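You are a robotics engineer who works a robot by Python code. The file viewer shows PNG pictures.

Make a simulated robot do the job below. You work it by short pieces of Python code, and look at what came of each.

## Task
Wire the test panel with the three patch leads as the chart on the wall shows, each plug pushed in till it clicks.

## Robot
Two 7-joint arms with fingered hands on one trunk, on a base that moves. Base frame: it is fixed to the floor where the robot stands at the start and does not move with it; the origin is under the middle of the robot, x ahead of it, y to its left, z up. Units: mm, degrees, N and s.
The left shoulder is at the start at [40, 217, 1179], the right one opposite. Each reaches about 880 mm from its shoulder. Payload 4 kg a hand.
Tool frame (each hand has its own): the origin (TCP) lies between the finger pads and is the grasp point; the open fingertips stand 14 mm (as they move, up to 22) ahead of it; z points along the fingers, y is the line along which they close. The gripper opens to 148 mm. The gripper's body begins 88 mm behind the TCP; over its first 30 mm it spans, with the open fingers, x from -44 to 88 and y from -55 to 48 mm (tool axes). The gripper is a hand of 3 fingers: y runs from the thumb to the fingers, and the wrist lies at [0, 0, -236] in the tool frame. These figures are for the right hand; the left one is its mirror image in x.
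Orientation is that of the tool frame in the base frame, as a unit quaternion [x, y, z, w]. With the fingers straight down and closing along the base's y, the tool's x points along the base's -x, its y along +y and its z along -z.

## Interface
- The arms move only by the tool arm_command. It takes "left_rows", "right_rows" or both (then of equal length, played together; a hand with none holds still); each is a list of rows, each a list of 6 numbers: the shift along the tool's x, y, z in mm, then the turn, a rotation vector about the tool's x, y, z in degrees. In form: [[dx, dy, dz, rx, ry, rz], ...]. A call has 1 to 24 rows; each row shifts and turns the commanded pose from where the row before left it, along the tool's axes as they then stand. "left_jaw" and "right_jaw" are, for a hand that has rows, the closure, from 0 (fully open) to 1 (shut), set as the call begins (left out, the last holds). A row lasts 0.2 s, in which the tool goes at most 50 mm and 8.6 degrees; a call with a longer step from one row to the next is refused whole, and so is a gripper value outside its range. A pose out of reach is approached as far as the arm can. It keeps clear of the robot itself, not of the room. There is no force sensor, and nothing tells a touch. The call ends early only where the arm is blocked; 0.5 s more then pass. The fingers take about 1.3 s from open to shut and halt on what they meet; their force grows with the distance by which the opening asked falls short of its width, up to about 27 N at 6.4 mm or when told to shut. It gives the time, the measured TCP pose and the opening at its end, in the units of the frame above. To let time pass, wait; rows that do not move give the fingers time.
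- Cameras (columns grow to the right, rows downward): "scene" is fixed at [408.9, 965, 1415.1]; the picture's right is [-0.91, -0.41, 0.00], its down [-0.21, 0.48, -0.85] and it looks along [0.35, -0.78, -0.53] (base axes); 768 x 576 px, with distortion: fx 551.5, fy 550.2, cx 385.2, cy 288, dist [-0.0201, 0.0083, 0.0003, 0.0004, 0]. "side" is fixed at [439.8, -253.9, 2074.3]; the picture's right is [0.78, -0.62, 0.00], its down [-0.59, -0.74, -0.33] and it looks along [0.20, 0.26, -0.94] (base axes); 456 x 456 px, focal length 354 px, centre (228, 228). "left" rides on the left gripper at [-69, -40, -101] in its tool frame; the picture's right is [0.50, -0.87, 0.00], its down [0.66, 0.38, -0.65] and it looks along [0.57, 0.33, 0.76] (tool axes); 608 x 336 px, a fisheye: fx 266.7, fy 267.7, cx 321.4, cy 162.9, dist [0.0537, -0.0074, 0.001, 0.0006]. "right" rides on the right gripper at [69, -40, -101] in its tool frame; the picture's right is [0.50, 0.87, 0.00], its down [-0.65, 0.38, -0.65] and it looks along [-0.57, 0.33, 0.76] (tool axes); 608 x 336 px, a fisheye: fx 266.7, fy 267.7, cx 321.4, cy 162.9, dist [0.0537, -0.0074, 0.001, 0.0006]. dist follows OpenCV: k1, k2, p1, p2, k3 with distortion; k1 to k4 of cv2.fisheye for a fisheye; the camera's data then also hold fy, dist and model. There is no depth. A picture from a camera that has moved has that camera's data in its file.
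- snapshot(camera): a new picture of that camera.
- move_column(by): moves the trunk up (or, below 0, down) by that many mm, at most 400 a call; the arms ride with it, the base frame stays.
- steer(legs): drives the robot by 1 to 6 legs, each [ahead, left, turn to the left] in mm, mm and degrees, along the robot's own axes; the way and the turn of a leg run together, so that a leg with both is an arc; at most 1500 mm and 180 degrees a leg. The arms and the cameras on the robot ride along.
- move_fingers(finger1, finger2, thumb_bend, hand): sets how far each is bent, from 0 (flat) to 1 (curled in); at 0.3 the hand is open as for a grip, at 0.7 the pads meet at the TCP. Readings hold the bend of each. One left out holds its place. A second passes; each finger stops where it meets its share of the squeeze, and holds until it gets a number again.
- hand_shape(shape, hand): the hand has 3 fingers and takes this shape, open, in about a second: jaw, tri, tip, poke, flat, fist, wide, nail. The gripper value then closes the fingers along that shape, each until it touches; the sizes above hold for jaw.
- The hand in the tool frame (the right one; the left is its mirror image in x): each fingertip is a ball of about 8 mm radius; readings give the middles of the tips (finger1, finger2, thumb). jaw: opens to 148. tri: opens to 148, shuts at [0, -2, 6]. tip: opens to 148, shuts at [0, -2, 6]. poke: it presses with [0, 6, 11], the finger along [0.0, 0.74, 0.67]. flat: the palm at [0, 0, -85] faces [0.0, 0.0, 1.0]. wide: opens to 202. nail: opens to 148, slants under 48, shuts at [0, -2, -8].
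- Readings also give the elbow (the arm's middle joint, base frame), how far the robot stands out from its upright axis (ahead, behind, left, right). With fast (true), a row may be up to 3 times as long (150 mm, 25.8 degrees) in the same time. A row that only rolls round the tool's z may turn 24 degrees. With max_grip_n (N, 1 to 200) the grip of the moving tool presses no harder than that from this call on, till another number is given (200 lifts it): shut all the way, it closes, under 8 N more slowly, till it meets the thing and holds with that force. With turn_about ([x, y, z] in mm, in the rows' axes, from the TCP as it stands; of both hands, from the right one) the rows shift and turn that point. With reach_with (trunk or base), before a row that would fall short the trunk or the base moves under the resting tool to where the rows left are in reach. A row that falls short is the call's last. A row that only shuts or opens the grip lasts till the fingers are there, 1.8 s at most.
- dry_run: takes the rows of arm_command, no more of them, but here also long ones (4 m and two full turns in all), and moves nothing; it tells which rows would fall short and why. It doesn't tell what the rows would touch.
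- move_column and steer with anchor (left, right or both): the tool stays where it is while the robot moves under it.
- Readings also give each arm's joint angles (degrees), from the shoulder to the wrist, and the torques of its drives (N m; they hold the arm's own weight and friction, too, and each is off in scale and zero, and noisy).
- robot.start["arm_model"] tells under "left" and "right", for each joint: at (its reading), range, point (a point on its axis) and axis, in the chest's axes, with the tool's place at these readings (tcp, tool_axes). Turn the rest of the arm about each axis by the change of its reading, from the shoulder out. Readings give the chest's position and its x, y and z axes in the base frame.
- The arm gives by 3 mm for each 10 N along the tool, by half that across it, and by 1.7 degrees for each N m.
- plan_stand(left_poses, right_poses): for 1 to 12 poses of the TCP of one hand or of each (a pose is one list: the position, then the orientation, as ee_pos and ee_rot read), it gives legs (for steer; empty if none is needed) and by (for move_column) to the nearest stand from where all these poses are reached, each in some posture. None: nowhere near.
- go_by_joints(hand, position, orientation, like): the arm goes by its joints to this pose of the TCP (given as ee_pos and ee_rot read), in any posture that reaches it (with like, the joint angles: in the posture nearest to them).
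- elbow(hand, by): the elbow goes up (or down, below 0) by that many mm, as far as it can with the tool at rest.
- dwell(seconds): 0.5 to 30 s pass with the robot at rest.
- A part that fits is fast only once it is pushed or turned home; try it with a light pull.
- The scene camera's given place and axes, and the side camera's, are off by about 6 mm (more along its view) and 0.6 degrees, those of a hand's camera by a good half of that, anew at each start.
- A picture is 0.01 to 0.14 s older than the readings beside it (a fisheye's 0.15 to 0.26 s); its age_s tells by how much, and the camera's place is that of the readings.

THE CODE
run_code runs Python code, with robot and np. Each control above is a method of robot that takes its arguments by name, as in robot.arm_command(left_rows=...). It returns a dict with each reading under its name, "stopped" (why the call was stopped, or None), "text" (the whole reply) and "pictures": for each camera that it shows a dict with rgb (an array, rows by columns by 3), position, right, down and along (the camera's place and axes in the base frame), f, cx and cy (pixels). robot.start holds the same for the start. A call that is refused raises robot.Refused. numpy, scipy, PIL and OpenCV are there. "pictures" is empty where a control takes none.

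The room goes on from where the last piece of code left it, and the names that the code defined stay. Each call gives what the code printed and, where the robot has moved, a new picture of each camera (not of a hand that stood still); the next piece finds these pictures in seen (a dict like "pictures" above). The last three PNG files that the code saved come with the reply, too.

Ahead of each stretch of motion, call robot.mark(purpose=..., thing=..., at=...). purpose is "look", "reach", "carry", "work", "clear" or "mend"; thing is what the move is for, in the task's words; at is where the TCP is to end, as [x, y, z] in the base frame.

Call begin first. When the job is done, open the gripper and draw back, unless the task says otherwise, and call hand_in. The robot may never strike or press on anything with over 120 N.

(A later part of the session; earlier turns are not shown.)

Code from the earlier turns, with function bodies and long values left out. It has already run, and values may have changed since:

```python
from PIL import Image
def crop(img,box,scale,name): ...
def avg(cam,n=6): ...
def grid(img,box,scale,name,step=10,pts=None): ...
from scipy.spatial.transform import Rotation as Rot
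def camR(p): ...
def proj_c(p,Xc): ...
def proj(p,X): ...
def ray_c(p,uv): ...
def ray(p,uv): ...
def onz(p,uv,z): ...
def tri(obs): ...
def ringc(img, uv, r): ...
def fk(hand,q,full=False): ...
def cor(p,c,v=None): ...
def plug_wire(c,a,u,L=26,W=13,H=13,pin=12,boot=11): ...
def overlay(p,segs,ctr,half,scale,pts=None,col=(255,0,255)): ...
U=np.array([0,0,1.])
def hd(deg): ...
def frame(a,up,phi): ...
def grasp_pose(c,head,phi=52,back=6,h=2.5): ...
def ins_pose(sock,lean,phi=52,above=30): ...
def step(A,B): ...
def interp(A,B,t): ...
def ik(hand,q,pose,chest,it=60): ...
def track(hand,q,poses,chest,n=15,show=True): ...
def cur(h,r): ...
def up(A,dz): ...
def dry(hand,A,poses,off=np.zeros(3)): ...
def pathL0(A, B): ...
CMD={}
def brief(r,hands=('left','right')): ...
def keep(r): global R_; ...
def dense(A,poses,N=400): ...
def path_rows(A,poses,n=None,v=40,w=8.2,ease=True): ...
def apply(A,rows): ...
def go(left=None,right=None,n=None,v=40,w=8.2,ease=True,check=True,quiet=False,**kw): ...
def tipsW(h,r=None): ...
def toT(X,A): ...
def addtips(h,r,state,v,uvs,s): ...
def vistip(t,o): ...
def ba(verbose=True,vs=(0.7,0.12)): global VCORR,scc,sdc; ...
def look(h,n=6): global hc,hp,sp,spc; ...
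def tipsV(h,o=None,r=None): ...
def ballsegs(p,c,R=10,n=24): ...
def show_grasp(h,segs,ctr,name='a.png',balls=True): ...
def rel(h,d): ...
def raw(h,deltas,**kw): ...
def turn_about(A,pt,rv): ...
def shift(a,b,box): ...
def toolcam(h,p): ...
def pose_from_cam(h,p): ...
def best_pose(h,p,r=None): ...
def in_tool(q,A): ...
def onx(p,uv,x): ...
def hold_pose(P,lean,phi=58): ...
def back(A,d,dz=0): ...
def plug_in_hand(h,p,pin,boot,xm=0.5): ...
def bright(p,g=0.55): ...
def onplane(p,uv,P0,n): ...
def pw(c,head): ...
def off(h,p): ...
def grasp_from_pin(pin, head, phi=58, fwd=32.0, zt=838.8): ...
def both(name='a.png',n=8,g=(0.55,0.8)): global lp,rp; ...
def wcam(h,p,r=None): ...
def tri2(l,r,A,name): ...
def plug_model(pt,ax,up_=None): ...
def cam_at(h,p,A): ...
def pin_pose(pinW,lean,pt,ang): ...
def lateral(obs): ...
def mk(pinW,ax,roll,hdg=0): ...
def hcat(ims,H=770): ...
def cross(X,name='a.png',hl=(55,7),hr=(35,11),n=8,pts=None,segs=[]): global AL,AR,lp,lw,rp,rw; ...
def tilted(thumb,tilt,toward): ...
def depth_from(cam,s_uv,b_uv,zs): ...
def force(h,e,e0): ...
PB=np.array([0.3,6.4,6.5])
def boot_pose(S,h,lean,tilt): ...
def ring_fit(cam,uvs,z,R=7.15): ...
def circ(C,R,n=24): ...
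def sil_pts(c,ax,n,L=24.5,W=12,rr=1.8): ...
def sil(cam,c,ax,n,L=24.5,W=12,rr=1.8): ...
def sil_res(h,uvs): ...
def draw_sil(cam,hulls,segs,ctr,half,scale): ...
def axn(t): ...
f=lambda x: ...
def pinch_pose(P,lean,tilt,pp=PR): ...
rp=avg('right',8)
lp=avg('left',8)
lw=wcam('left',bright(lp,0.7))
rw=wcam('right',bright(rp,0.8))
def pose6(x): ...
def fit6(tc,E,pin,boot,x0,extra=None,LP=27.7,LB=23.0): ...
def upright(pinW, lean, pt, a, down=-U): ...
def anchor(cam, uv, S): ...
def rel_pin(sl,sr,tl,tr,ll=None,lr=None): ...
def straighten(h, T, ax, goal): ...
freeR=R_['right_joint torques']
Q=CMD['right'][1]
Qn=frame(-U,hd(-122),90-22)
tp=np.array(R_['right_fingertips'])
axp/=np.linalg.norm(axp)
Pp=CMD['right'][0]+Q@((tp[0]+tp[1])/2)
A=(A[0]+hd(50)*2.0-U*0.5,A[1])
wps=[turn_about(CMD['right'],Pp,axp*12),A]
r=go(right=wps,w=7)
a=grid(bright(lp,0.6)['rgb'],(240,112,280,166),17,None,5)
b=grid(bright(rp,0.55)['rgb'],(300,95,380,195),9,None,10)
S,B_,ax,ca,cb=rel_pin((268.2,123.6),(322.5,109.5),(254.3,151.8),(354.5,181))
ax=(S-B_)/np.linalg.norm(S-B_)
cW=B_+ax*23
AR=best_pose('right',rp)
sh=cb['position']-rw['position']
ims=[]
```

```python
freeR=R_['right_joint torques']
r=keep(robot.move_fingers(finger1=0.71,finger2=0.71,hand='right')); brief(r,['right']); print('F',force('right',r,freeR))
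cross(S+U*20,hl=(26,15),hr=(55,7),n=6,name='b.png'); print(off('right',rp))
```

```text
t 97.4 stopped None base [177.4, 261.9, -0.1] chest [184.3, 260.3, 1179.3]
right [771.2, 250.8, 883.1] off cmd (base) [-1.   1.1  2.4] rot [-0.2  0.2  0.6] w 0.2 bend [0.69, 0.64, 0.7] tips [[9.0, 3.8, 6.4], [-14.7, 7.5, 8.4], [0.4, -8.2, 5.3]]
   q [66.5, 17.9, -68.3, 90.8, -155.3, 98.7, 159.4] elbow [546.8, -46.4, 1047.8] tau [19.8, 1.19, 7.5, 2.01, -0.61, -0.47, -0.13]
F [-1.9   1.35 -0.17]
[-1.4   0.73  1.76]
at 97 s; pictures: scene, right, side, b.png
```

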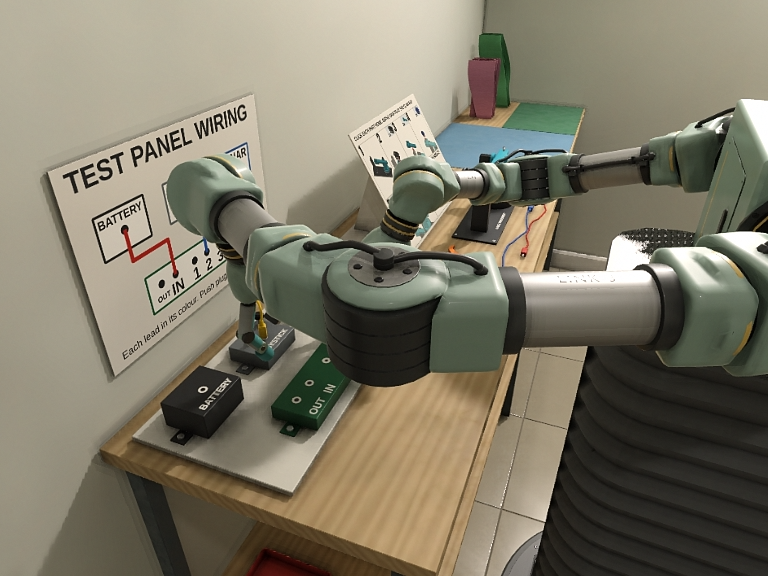

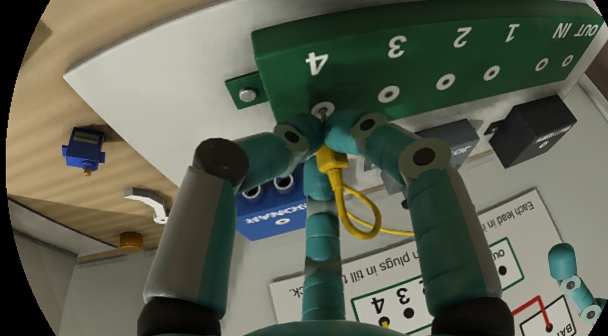

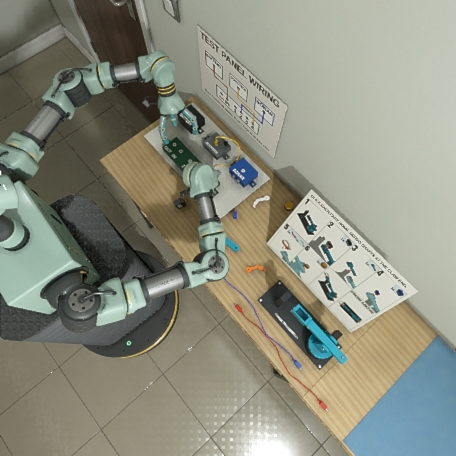

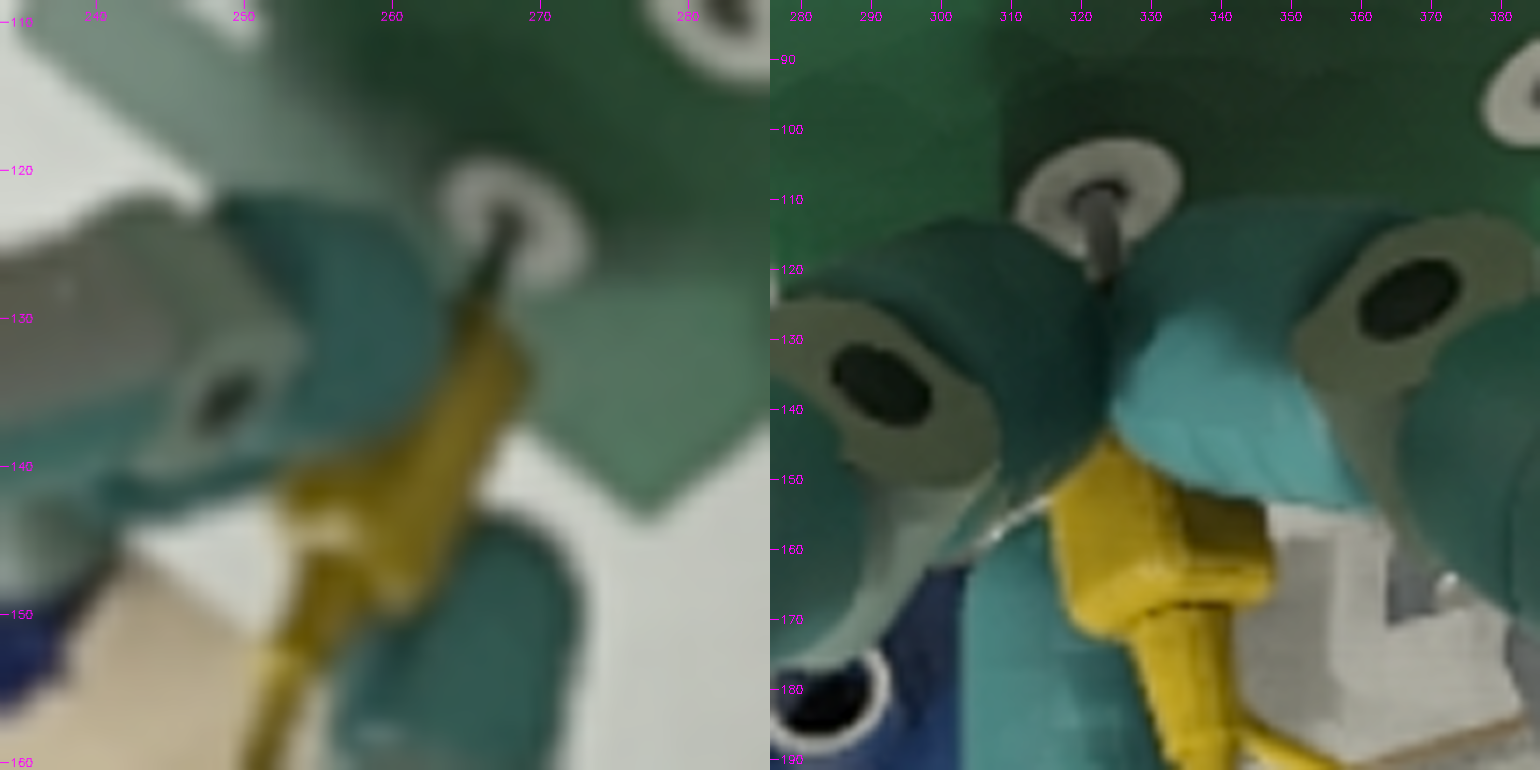

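```python
def plug_state(sl,sr,bl,br,h,rolls):
    global S,B_,ax,ca,cb,cW
    S,B_,ax,ca,cb=rel_pin(sl,sr,bl,br)
    ax=(S-B_)/np.linalg.norm(S-B_); print('depth %.1f'%(50.7-np.linalg.norm(S-B_)),'axis',ax.round(3),'slant %.1f'%np.degrees(np.arccos(-ax[2])))
    cW=B_+ax*23; cam,c0,p=(cb,rw,rp) if h=='right' else (ca,lw,lp)
    A=best_pose(h,p); sh=cam['position']-c0['position']; ims=[]
    for roll in rolls:
        nW=hd(roll); nW=nW-ax*(nW@ax); nW/=np.linalg.norm(nW)
        for nm,t in zip(('f1','f2','th'),np.array(R_[h+'_fingertips'])@A[1].T+A[0]+sh): d=t-cW; print(roll,nm,'s %.1f n %.1f side %.1f'%(d@ax,d@nW,d@np.cross(ax,nW)),'height',(t-S)[2].round(1))
        ims.append(draw_sil(bright(cam,0.7),[sil(cam,cW,ax,nW)],[(B_,B_+ax*50.7)]+plug_wire(cW,ax,nW,23,10.5,10.5,15,10),cW,46,6))
    Image.fromarray(hcat(ims,552)).save('a.png')
a=grid(bright(lp,0.6)['rgb'],(240,112,280,166),17,None,5); b=grid(bright(rp,0.55)['rgb'],(295,95,375,200),9,None,10)
Image.fromarray(hcat([a,b],920)).save('b.png')
plug_state((268.4,123.8),(322.5,110),(252.8,153.7),(337.5,187.5),'right',(-100,-112,-124))
```

```text
socket [777.  257.9 852.9] [[0.0, 0.1], [0.0, -0.3]] tip-socket [ 5.29 -4.92 45.39] [[-0.05, 0.23], [0.08, -0.57]]
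depth 4.7 axis [-0.12  0.11 -0.99] slant 9.0
-100 f1 s 0.7 n -2.6 side 12.8 height 23.9
-100 f2 s -5.8 n 3.5 side -9.6 height 26.8
-100 th s 1.5 n 11.8 side 9.5 height 21.5
-112 f1 s 0.7 n 0.1 side 13.0 height 23.9
-112 f2 s -5.8 n 1.4 side -10.1 height 26.8
-112 th s 1.5 n 13.5 side 6.8 height 21.5
-124 f1 s 0.7 n 2.8 side 12.7 height 23.9
-124 f2 s -5.8 n -0.7 side -10.2 height 26.8
-124 th s 1.5 n 14.6 side 3.9 height 21.5
at 97 s; pictures: b.png, a.png
```

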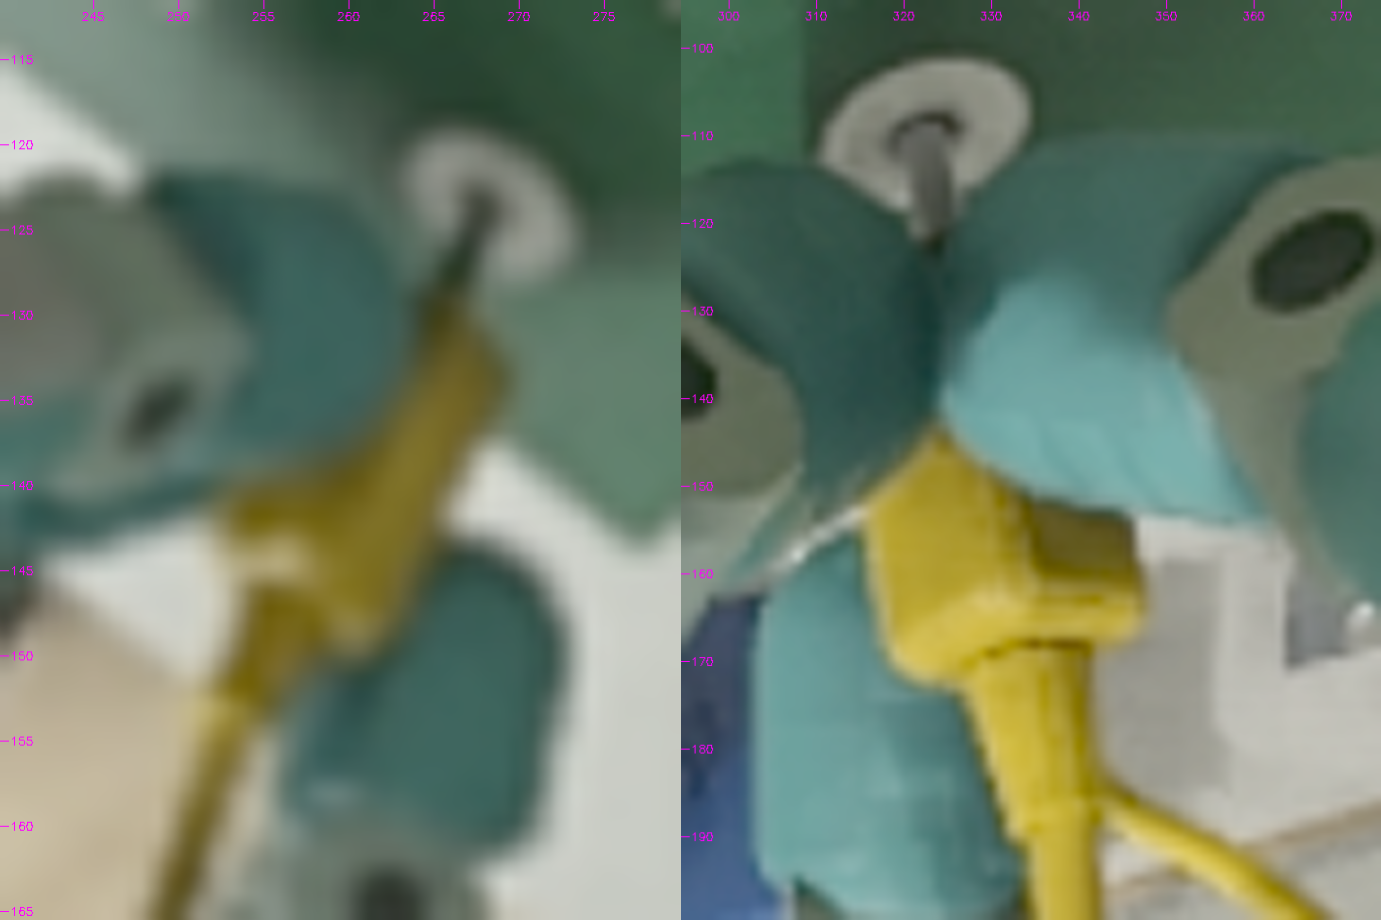

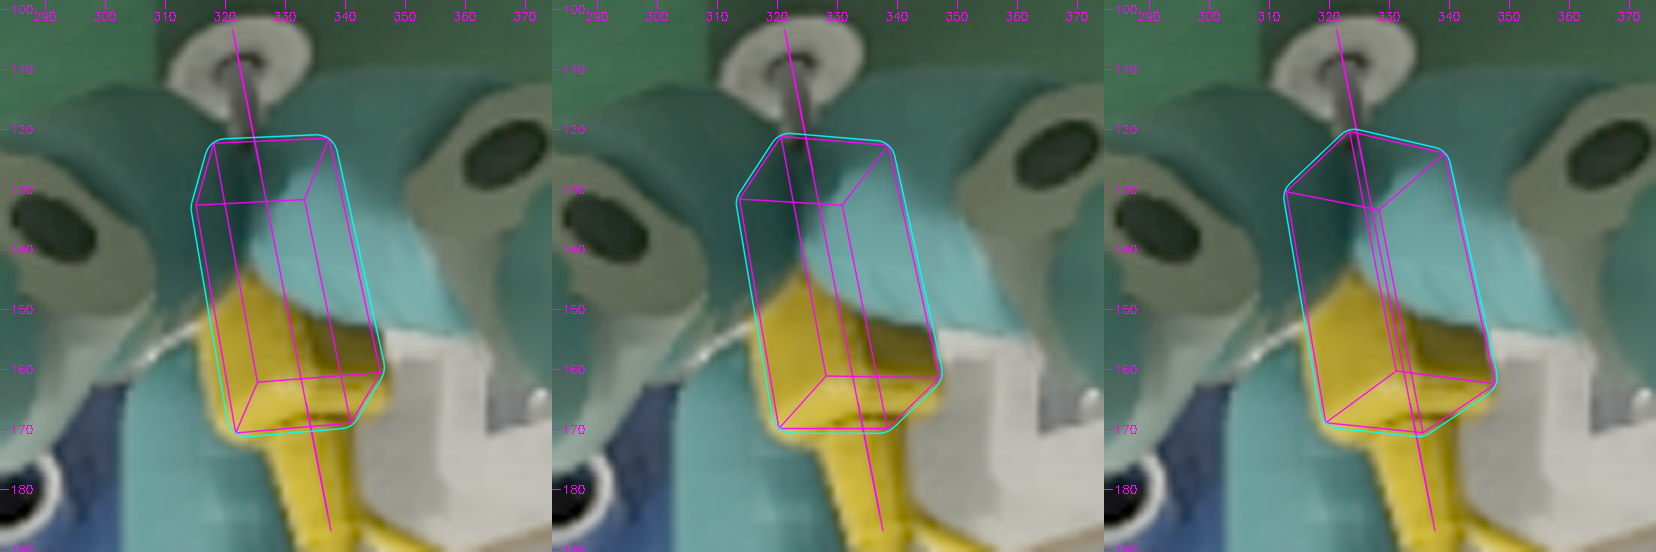

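```python
o=off('right',rp); rv=np.degrees(np.cross(ax,-U))
A=turn_about(CMD['right'],S-o,rv*0.8); 
P0=S+(-ax)*25; P1=S+Rot.from_rotvec(np.radians(rv*0.8)).apply(-ax*25); A=(A[0]+np.r_[(S-P1)[:2],0],A[1])
rows=[step(CMD['right'],A)]+[np.r_[A[1].T@np.array([0,0,-d]),0,0,0] for d in (3,4)]
rows=[np.round(x,3).tolist() for x in rows]; print(rows, robot.dry_run(right_rows=rows)['text'])
r=keep(robot.arm_command(right_rows=rows)); CMD['right']=apply(CMD['right'],rows); brief(r,['right']); print('F',force('right',r,freeR))
cross(S+U*20,hl=(26,15),hr=(55,7),n=8); print(off('right',rp))
```

```text
[[4.473, 0.638, -0.243, 0.774, -6.544, -2.91], [0.793, -1.097, 2.677, 0.0, 0.0, 0.0], [1.058, -1.462, 3.57, 0.0, 0.0, 0.0]] every row is in reach
right fingertips at the last pose, as now bent (base frame): [[765.0, 262.0, 869.0], [787.0, 252.0, 875.0], [767.0, 248.0, 867.0]]
t 98.5 stopped None base [177.4, 261.9, -0.1] chest [184.3, 260.3, 1179.4]
right [768.2, 252.7, 876.9] off cmd (base) [-0.7 -0.1  3.3] rot [-0.3 -0.1  0. ] w 0.2 bend [0.69, 0.65, 0.7] tips [[8.1, 4.2, 4.9], [-14.7, 7.5, 8.4], [0.4, -8.2, 5.3]]
   q [67.2, 17.0, -73.3, 94.4, -163.5, 100.4, 163.5] elbow [554.6, -35.6, 1047.4] tau [17.53, 1.17, 6.63, 2.15, -0.41, -0.15, -0.06]
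F [-1.68  0.86  2.73]
[-0.54 -0.18  2.5 ]
at 99 s; pictures: scene, right, side, a.png
```

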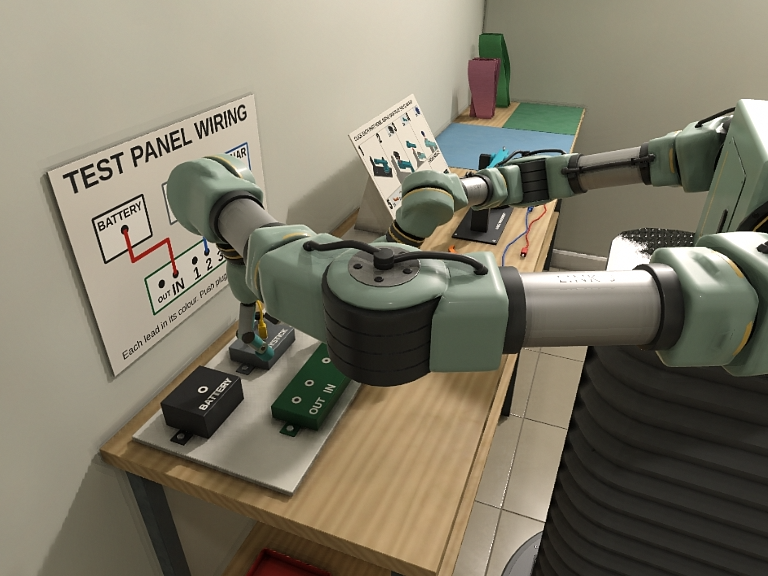

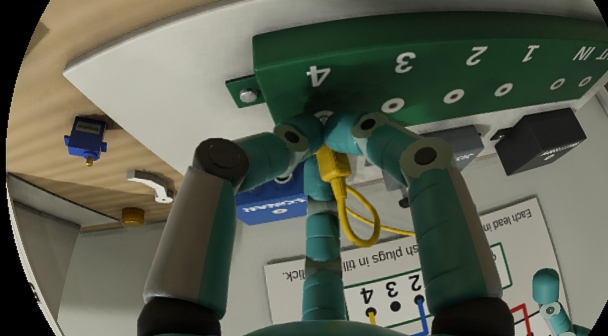

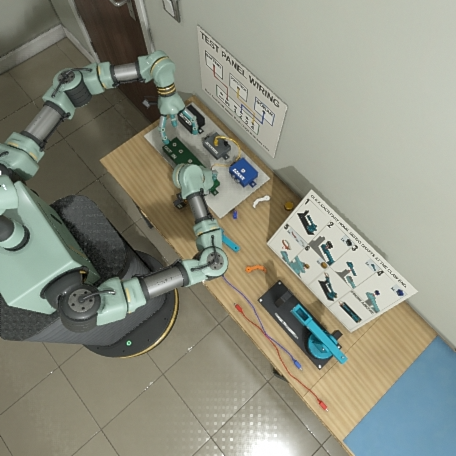

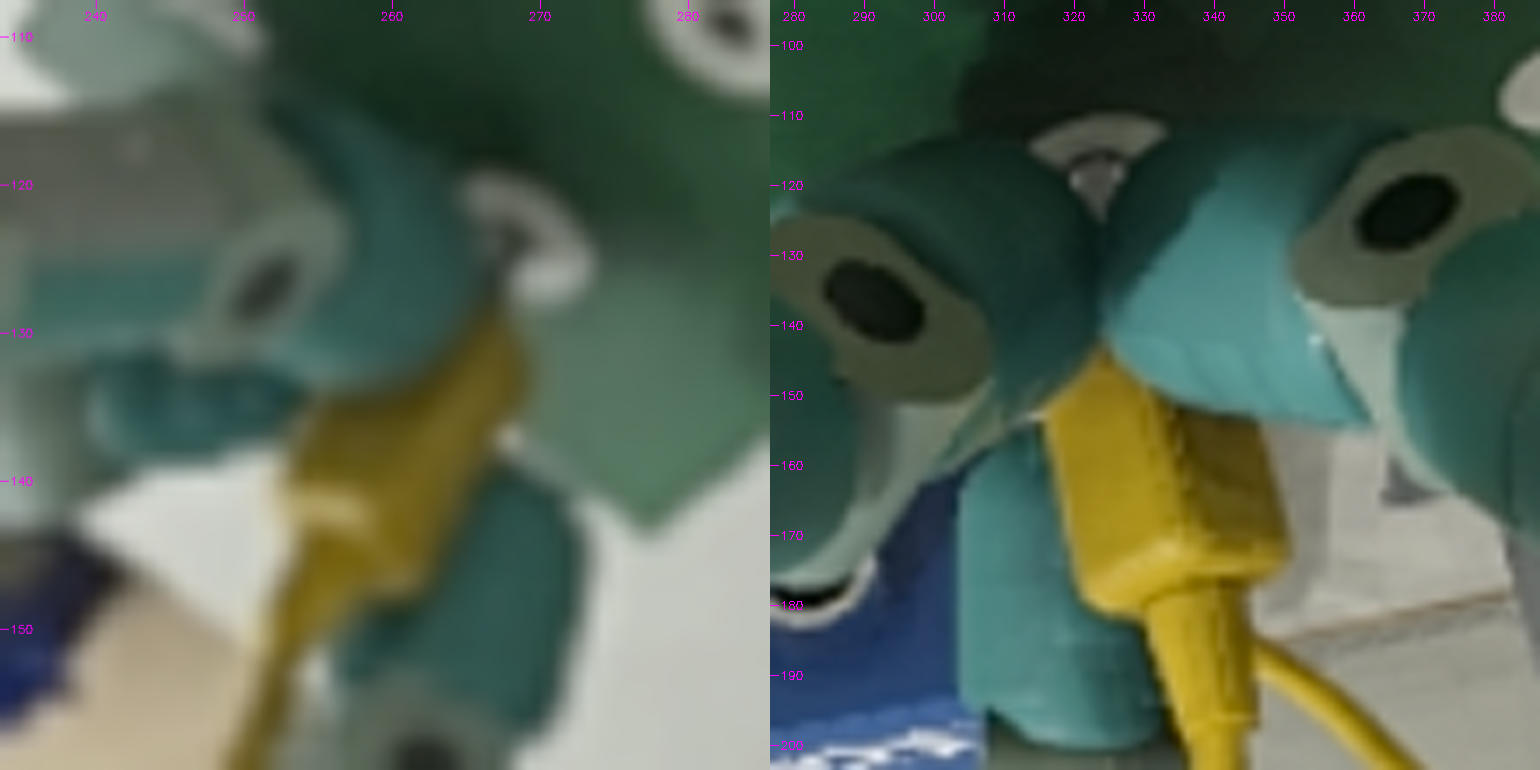

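```python
o=np.array([-0.5,0.3,1.5]); Sx=np.array([777.0,257.6,852.9])
B=boot_pose(Sx+hd(50)*1.5,44.5,-122,20); Bc=(B[0]-o,B[1])
rows=[[0]*6]+[np.round(x,3).tolist() for x in path_rows(CMD['right'],[Bc],None,9,6)]
print(robot.dry_run(right_rows=rows)['text'])
r=keep(robot.arm_command(right_rows=rows,right_jaw=0.82)); CMD['right']=apply(CMD['right'],rows); brief(r,['right'])
freeR=R_['right_joint torques']
cross(Sx+U*24,hl=(26,15),hr=(48,8),n=8); print(off('right',rp))
```

```text
every row is in reach
right fingertips at the last pose, as now bent (base frame): [[770.0, 261.0, 898.0], [792.0, 252.0, 897.0], [771.0, 247.0, 894.0]]
t 100.9 stopped None base [177.4, 261.9, -0.1] chest [184.7, 260.0, 1179.3]
right [773.4, 250.7, 902.3] off cmd (base) [-1.  -0.6  2.5] rot [-0.2  0.   0.2] w 27.2 bend [0.63, 0.63, 0.63] tips [[18.2, 11.2, 6.1], [-18.8, 11.2, 5.9], [-0.7, -21.1, 6.0]]
   q [70.1, 16.5, -65.9, 82.0, -144.0, 101.5, 148.7] elbow [557.6, -35.0, 1069.0] tau [20.86, -0.77, 6.34, 2.39, 0.12, -0.1, -0.07]
[-0.96 -1.41  1.65]
at 101 s; pictures: scene, right, side, a.png
```

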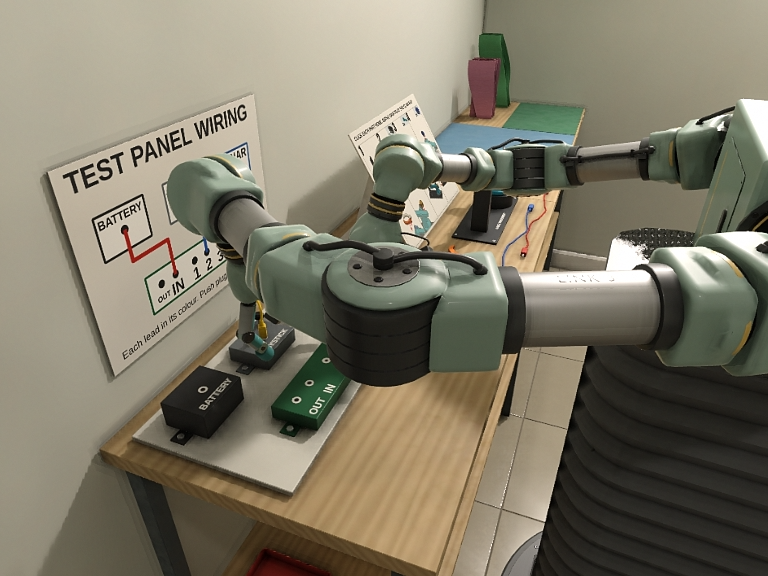

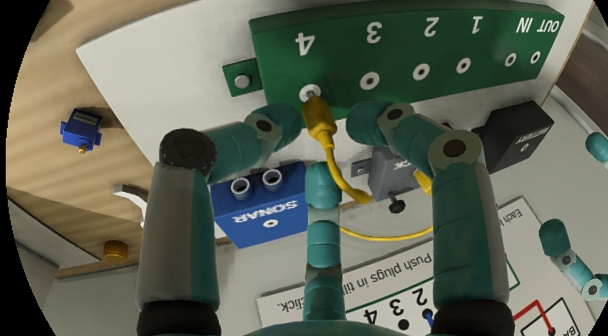

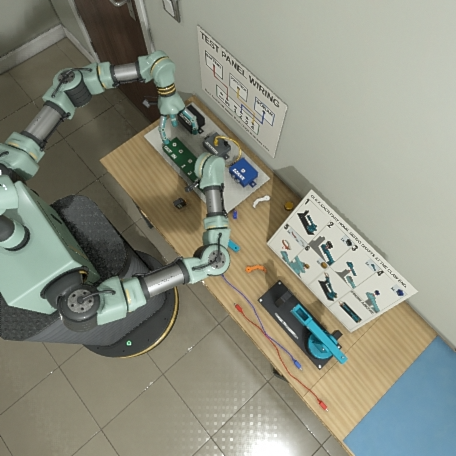

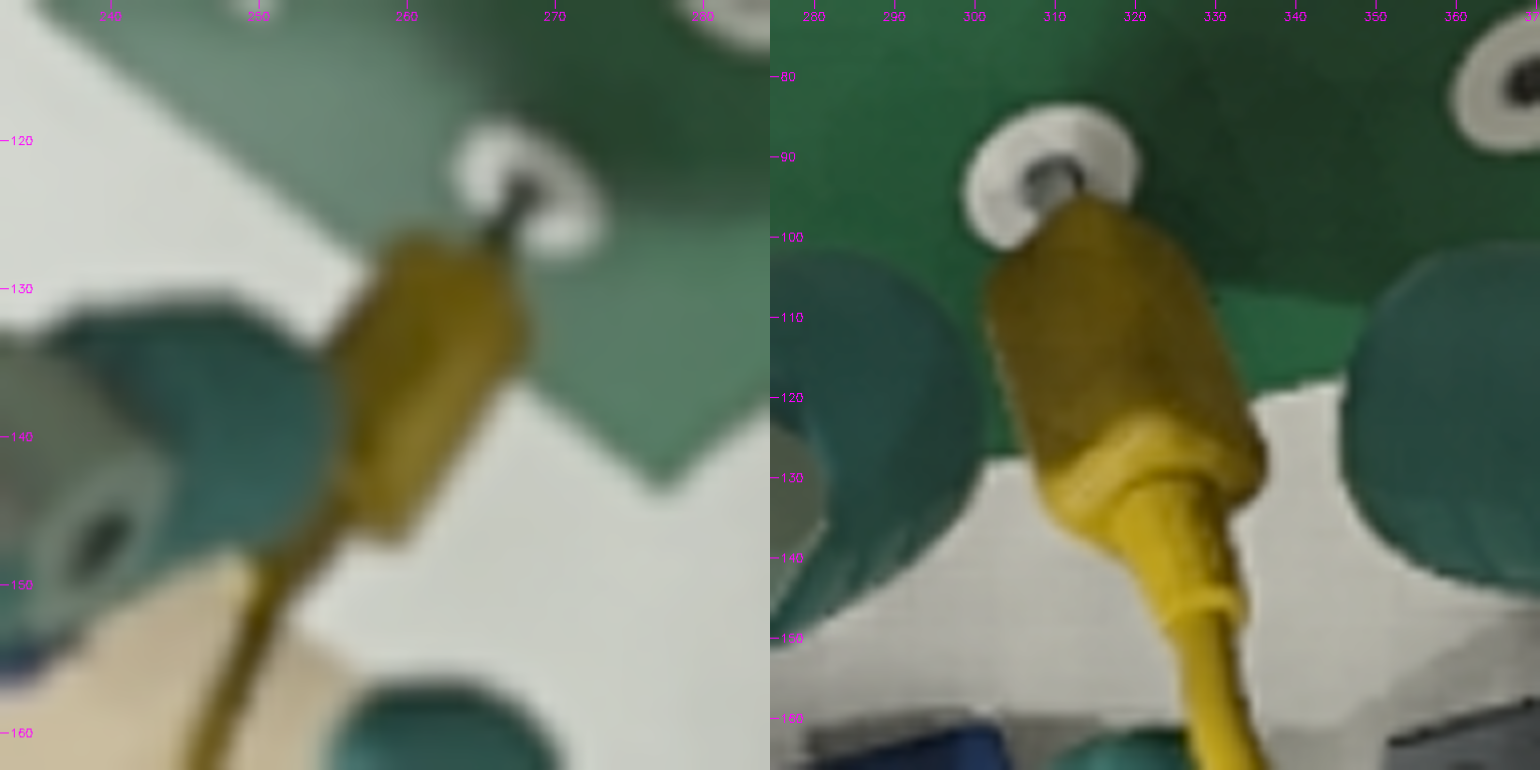

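```python
plug_state((268.3,123.4),(309.6,92.7),(250.4,151),(328.7,147.3),'right',(-110,-122,-134))
AR=best_pose('right',rp); sh=cb['position']-rw['position']
Pb=B_+ax*2.5; print('boot (pinch level) in tool',toT(Pb-sh,AR),'shift needed',(Pb-sh)-(AR[0]+AR[1]@PB))
```

```text
socket [776.5 256.4 851.4] [[-0.0, -0.1], [-0.0, 0.3]] tip-socket [ 1.05 -2.61 46.11] [[0.01, 0.06], [0.01, -0.14]]
depth 4.5 axis [-0.02  0.06 -1.  ] slant 3.5
-110 f1 s -23.9 n -11.0 side 17.7 height 48.2
-110 f2 s -26.0 n -3.4 side -18.4 height 48.5
-110 th s -15.1 n 23.1 side 5.0 height 37.4
-122 f1 s -23.9 n -7.1 side 19.6 height 48.2
-122 f2 s -26.0 n -7.2 side -17.3 height 48.5
-122 th s -15.1 n 23.6 side 0.1 height 37.4
-134 f1 s -23.9 n -2.9 side 20.7 height 48.2
-134 f2 s -26.0 n -10.6 side -15.4 height 48.5
-134 th s -15.1 n 23.1 side -4.8 height 37.4
boot (pinch level) in tool [[-1.2   3.04  8.07]] shift needed [-0.11 -3.03 -2.62]
at 101 s; pictures: a.png
```

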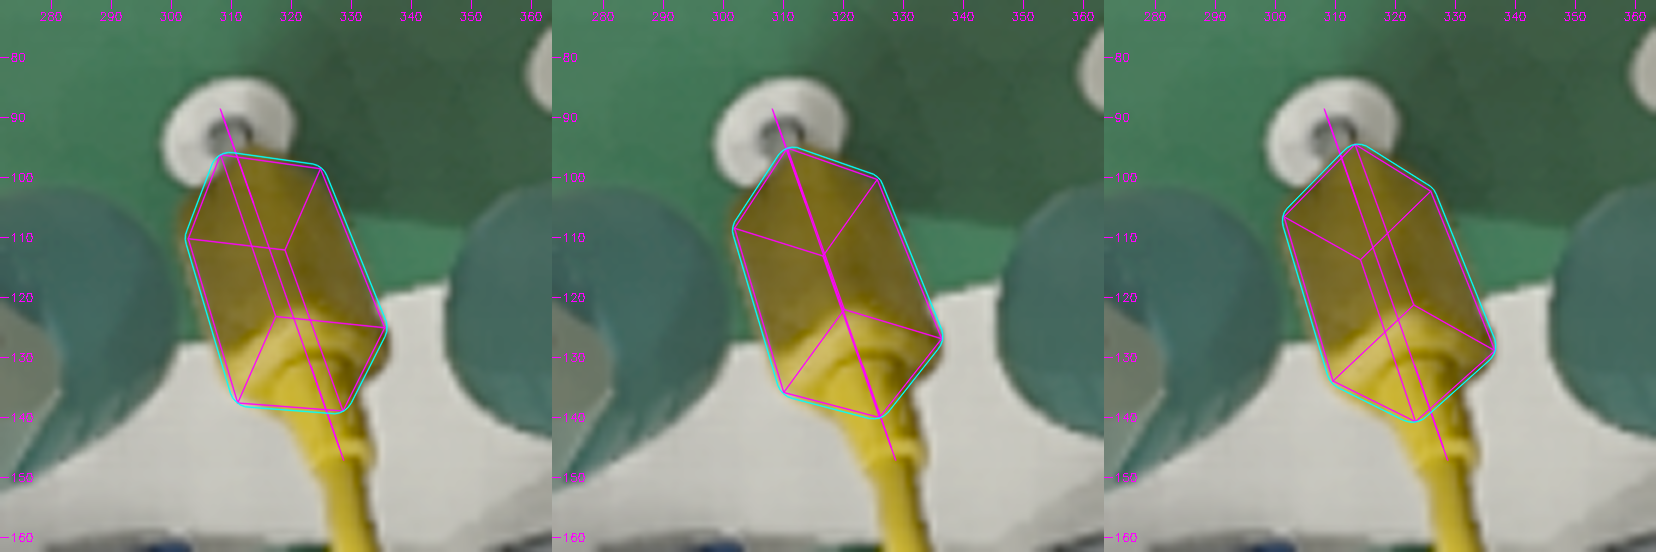

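```python
robot.mark(purpose='work',thing='yellow plug into socket 4',at=(CMD['right'][0]-U*22).round().tolist())
r=keep(robot.move_fingers(finger1=0.70,finger2=0.70,hand='right')); brief(r,['right']); print('F',force('right',r,freeR))
r=raw('right',[(0,0,-3),(0,0,-4),(0,0,-3)]); print('F',force('right',r,freeR))
cross(Sx+U*20,hl=(26,15),hr=(48,8),n=8); print(off('right',rp),best_pose('right',rp)[0])
```

```text
t 102.2 stopped None base [177.4, 261.9, -0.1] chest [184.4, 260.0, 1179.4]
right [774.2, 250.3, 902.5] off cmd (base) [-0.2 -1.   2.7] rot [-0.1 -0.1  0. ] w 10.7 bend [0.69, 0.69, 0.63] tips [[9.3, 3.2, 7.8], [-7.8, 2.8, 6.9], [-0.7, -21.1, 6.0]]
   q [70.2, 16.5, -65.9, 82.1, -144.1, 101.5, 148.7] elbow [557.6, -35.0, 1069.0] tau [18.74, 0.3, 5.83, 2.46, 0.13, 0.0, -0.07]
F [0.12 0.41 2.39]
t 103.3 stopped None base [177.4, 261.9, -0.1] chest [184.5, 260.7, 1178.3]
right [773.6, 251.7, 896.1] off cmd (base) [-0.8  0.4  6.3] rot [-0.  -0.5  0.1] w 12.4 bend [0.69, 0.69, 0.63] tips [[8.2, 4.2, 6.7], [-7.3, 4.9, 6.2], [-0.7, -21.1, 6.0]]
   q [69.4, 16.2, -65.9, 81.7, -144.4, 100.5, 148.9] elbow [557.2, -33.2, 1063.6] tau [15.33, 0.23, 3.56, 1.41, 0.22, 0.44, -0.07]
F [ 0.21 -0.04  8.87]
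[-0.29  0.64  6.38] [774.07 251.95 896.2 ]
at 103 s; pictures: scene, right, side, a.png
```

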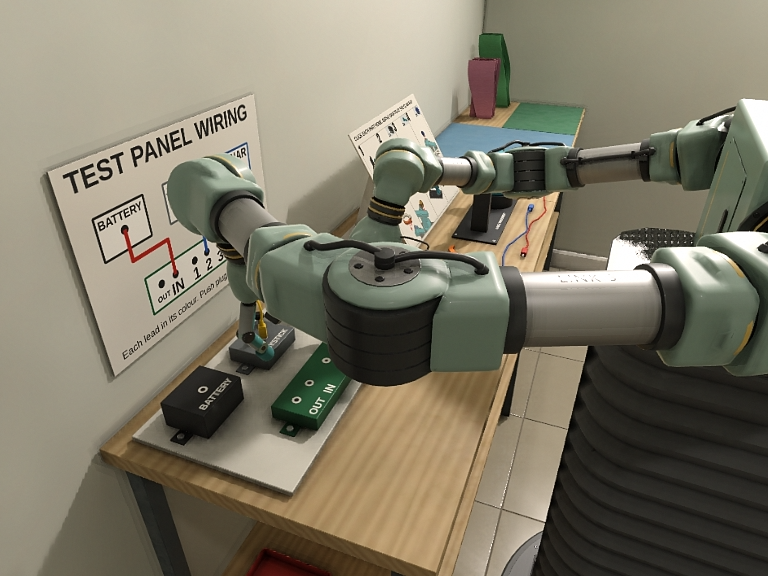

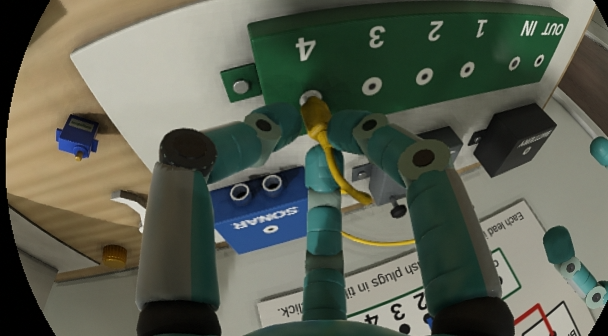

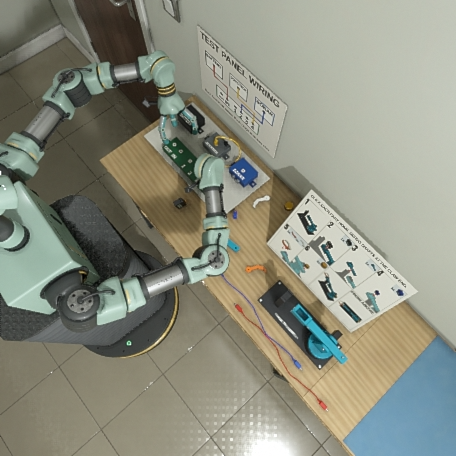

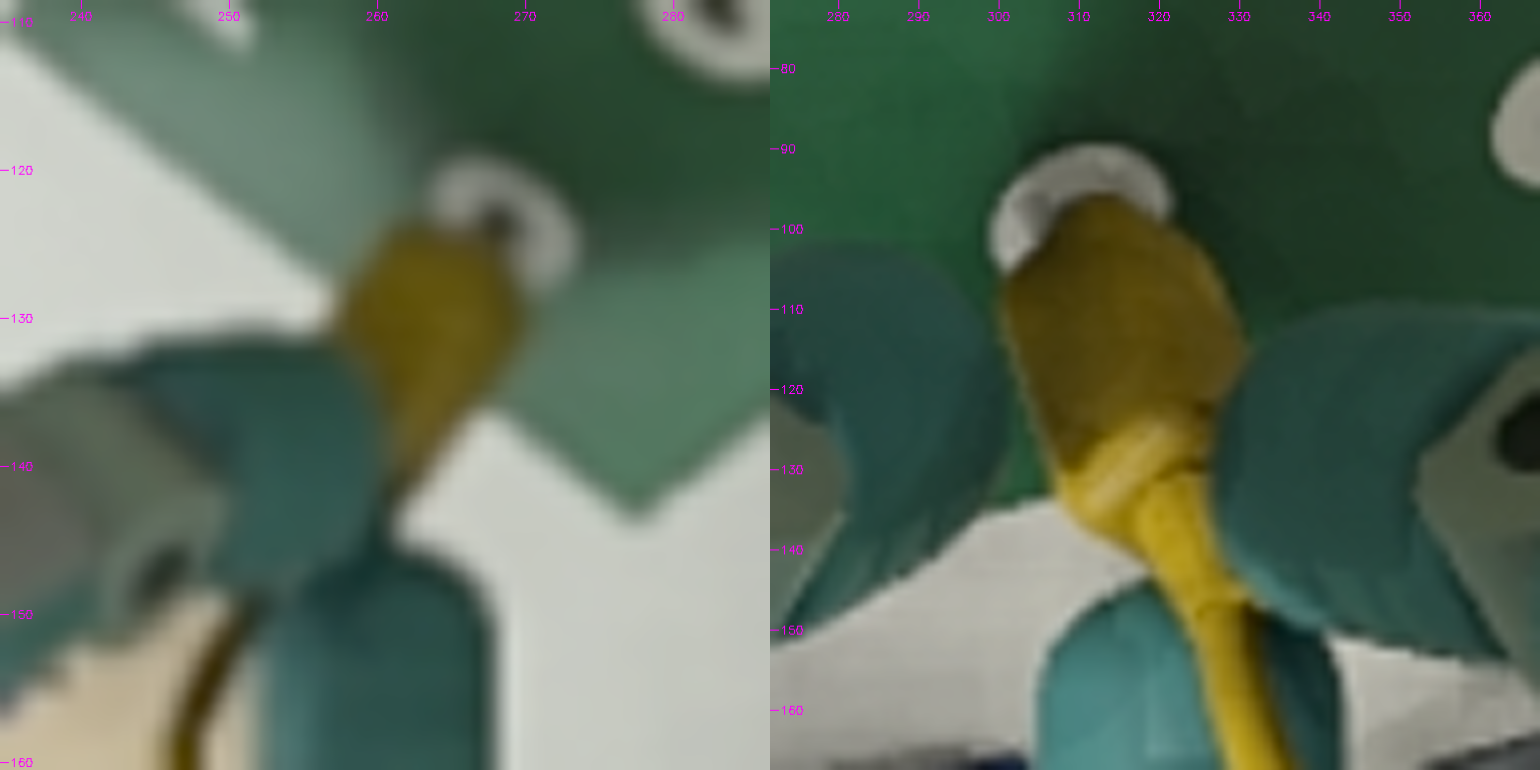

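```python
d=hd(-122)*0.4
r=raw('right',[d+(0,0,-4),d+(0,0,-4)]); print('F',force('right',r,freeR))
cross(Sx+U*20,hl=(26,15),hr=(48,8),n=8); print(off('right',rp),best_pose('right',rp)[0])
```

```text
t 104.3 stopped None base [177.4, 261.9, -0.1] chest [184.2, 261.1, 1178.3]
right [775.3, 251.5, 890.9] off cmd (base) [1.4 0.9 9.1] rot [ 0.2 -0.6  0.1] w 12.5 bend [0.68, 0.69, 0.63] tips [[9.5, 5.0, 7.5], [-7.3, 4.9, 6.2], [-0.7, -21.1, 6.0]]
   q [68.7, 16.3, -65.8, 81.5, -144.6, 99.8, 148.8] elbow [554.1, -34.4, 1061.5] tau [13.59, 1.32, 2.03, 0.83, 0.16, 1.01, -0.09]
F [ 1.31  1.83 11.83]
[1.02 1.27 8.73] [774.95 251.9  890.55]
at 104 s; pictures: scene, right, side, a.png
```

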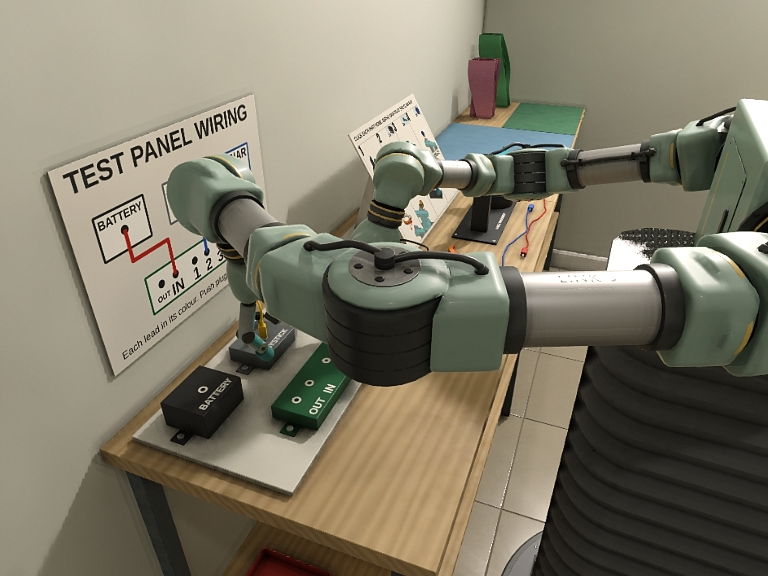

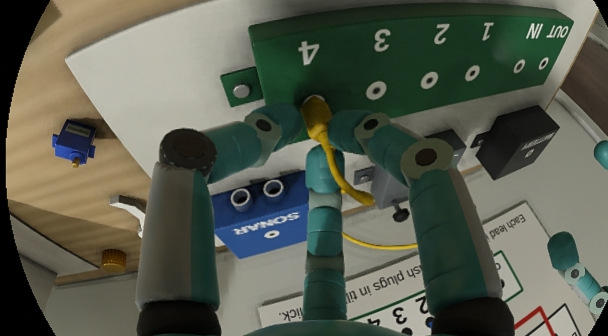

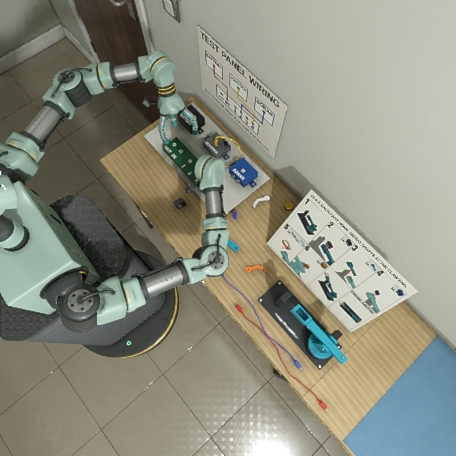

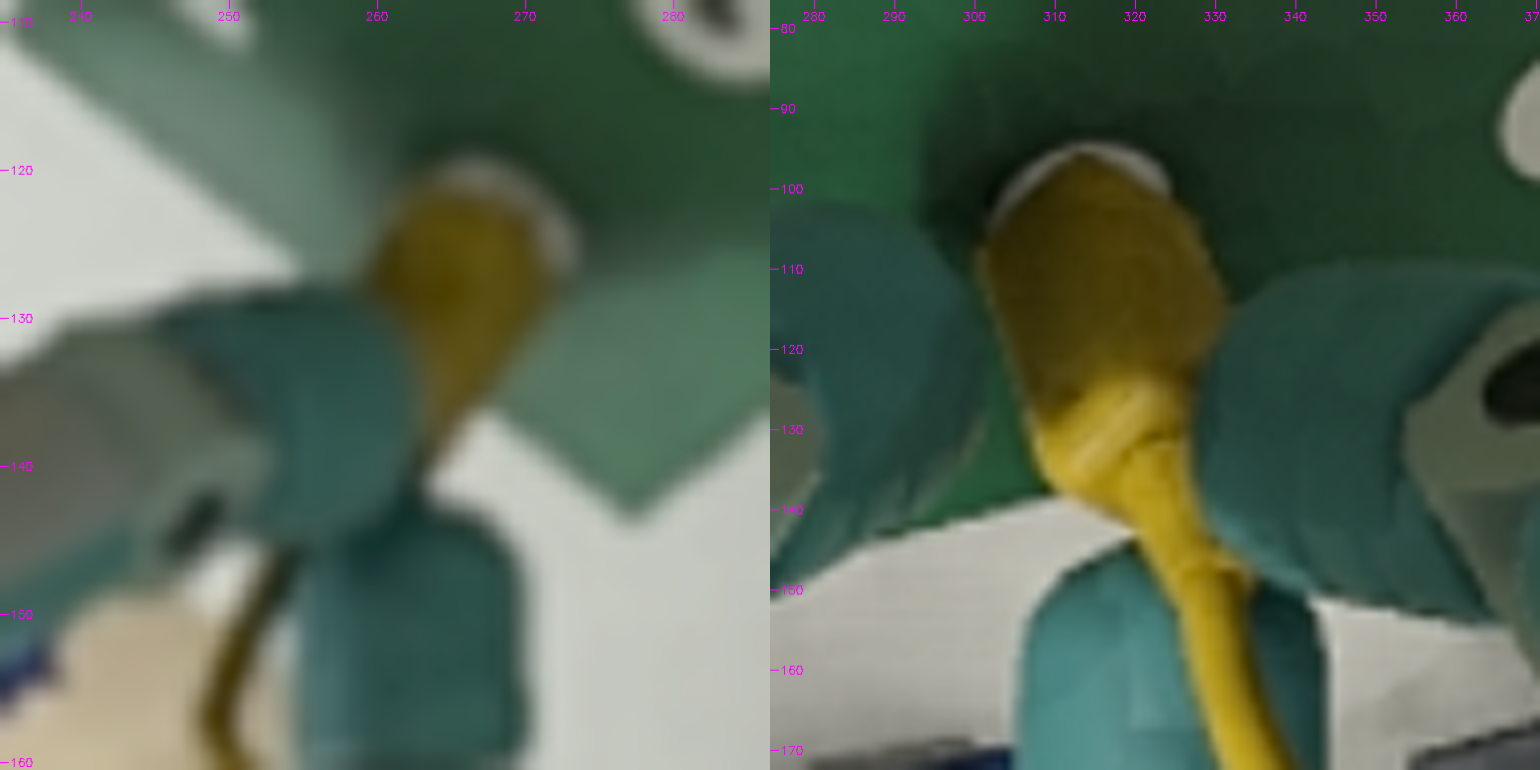

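```python
d=hd(-122)*0.4
r=raw('right',[d+(0,0,-4.5),d+(0,0,-4.5)]); print('F',force('right',r,freeR))
cross(Sx+U*20,hl=(26,15),hr=(48,8),n=8); print(off('right',rp),best_pose('right',rp)[0])
```

```text
t 105.3 stopped None base [177.4, 261.9, -0.2] chest [182.1, 260.8, 1179.9]
right [773.2, 252.1, 889.0] off cmd (base) [-0.3  2.2 16.2] rot [ 0.5 -1.2  0.2] w 13.8 bend [0.68, 0.69, 0.63] tips [[8.9, 6.2, 6.2], [-7.9, 7.5, 5.2], [-0.7, -21.1, 6.0]]
   q [68.1, 16.4, -65.6, 81.6, -144.9, 98.9, 148.8] elbow [554.1, -34.4, 1057.5] tau [6.66, 2.3, -1.92, -1.36, 0.28, 1.94, -0.1]
F [ 1.64  2.14 23.8 ]
[ 0.52  1.98 15.49] [774.02 251.93 888.31]
at 105 s; pictures: scene, side, a.png
```

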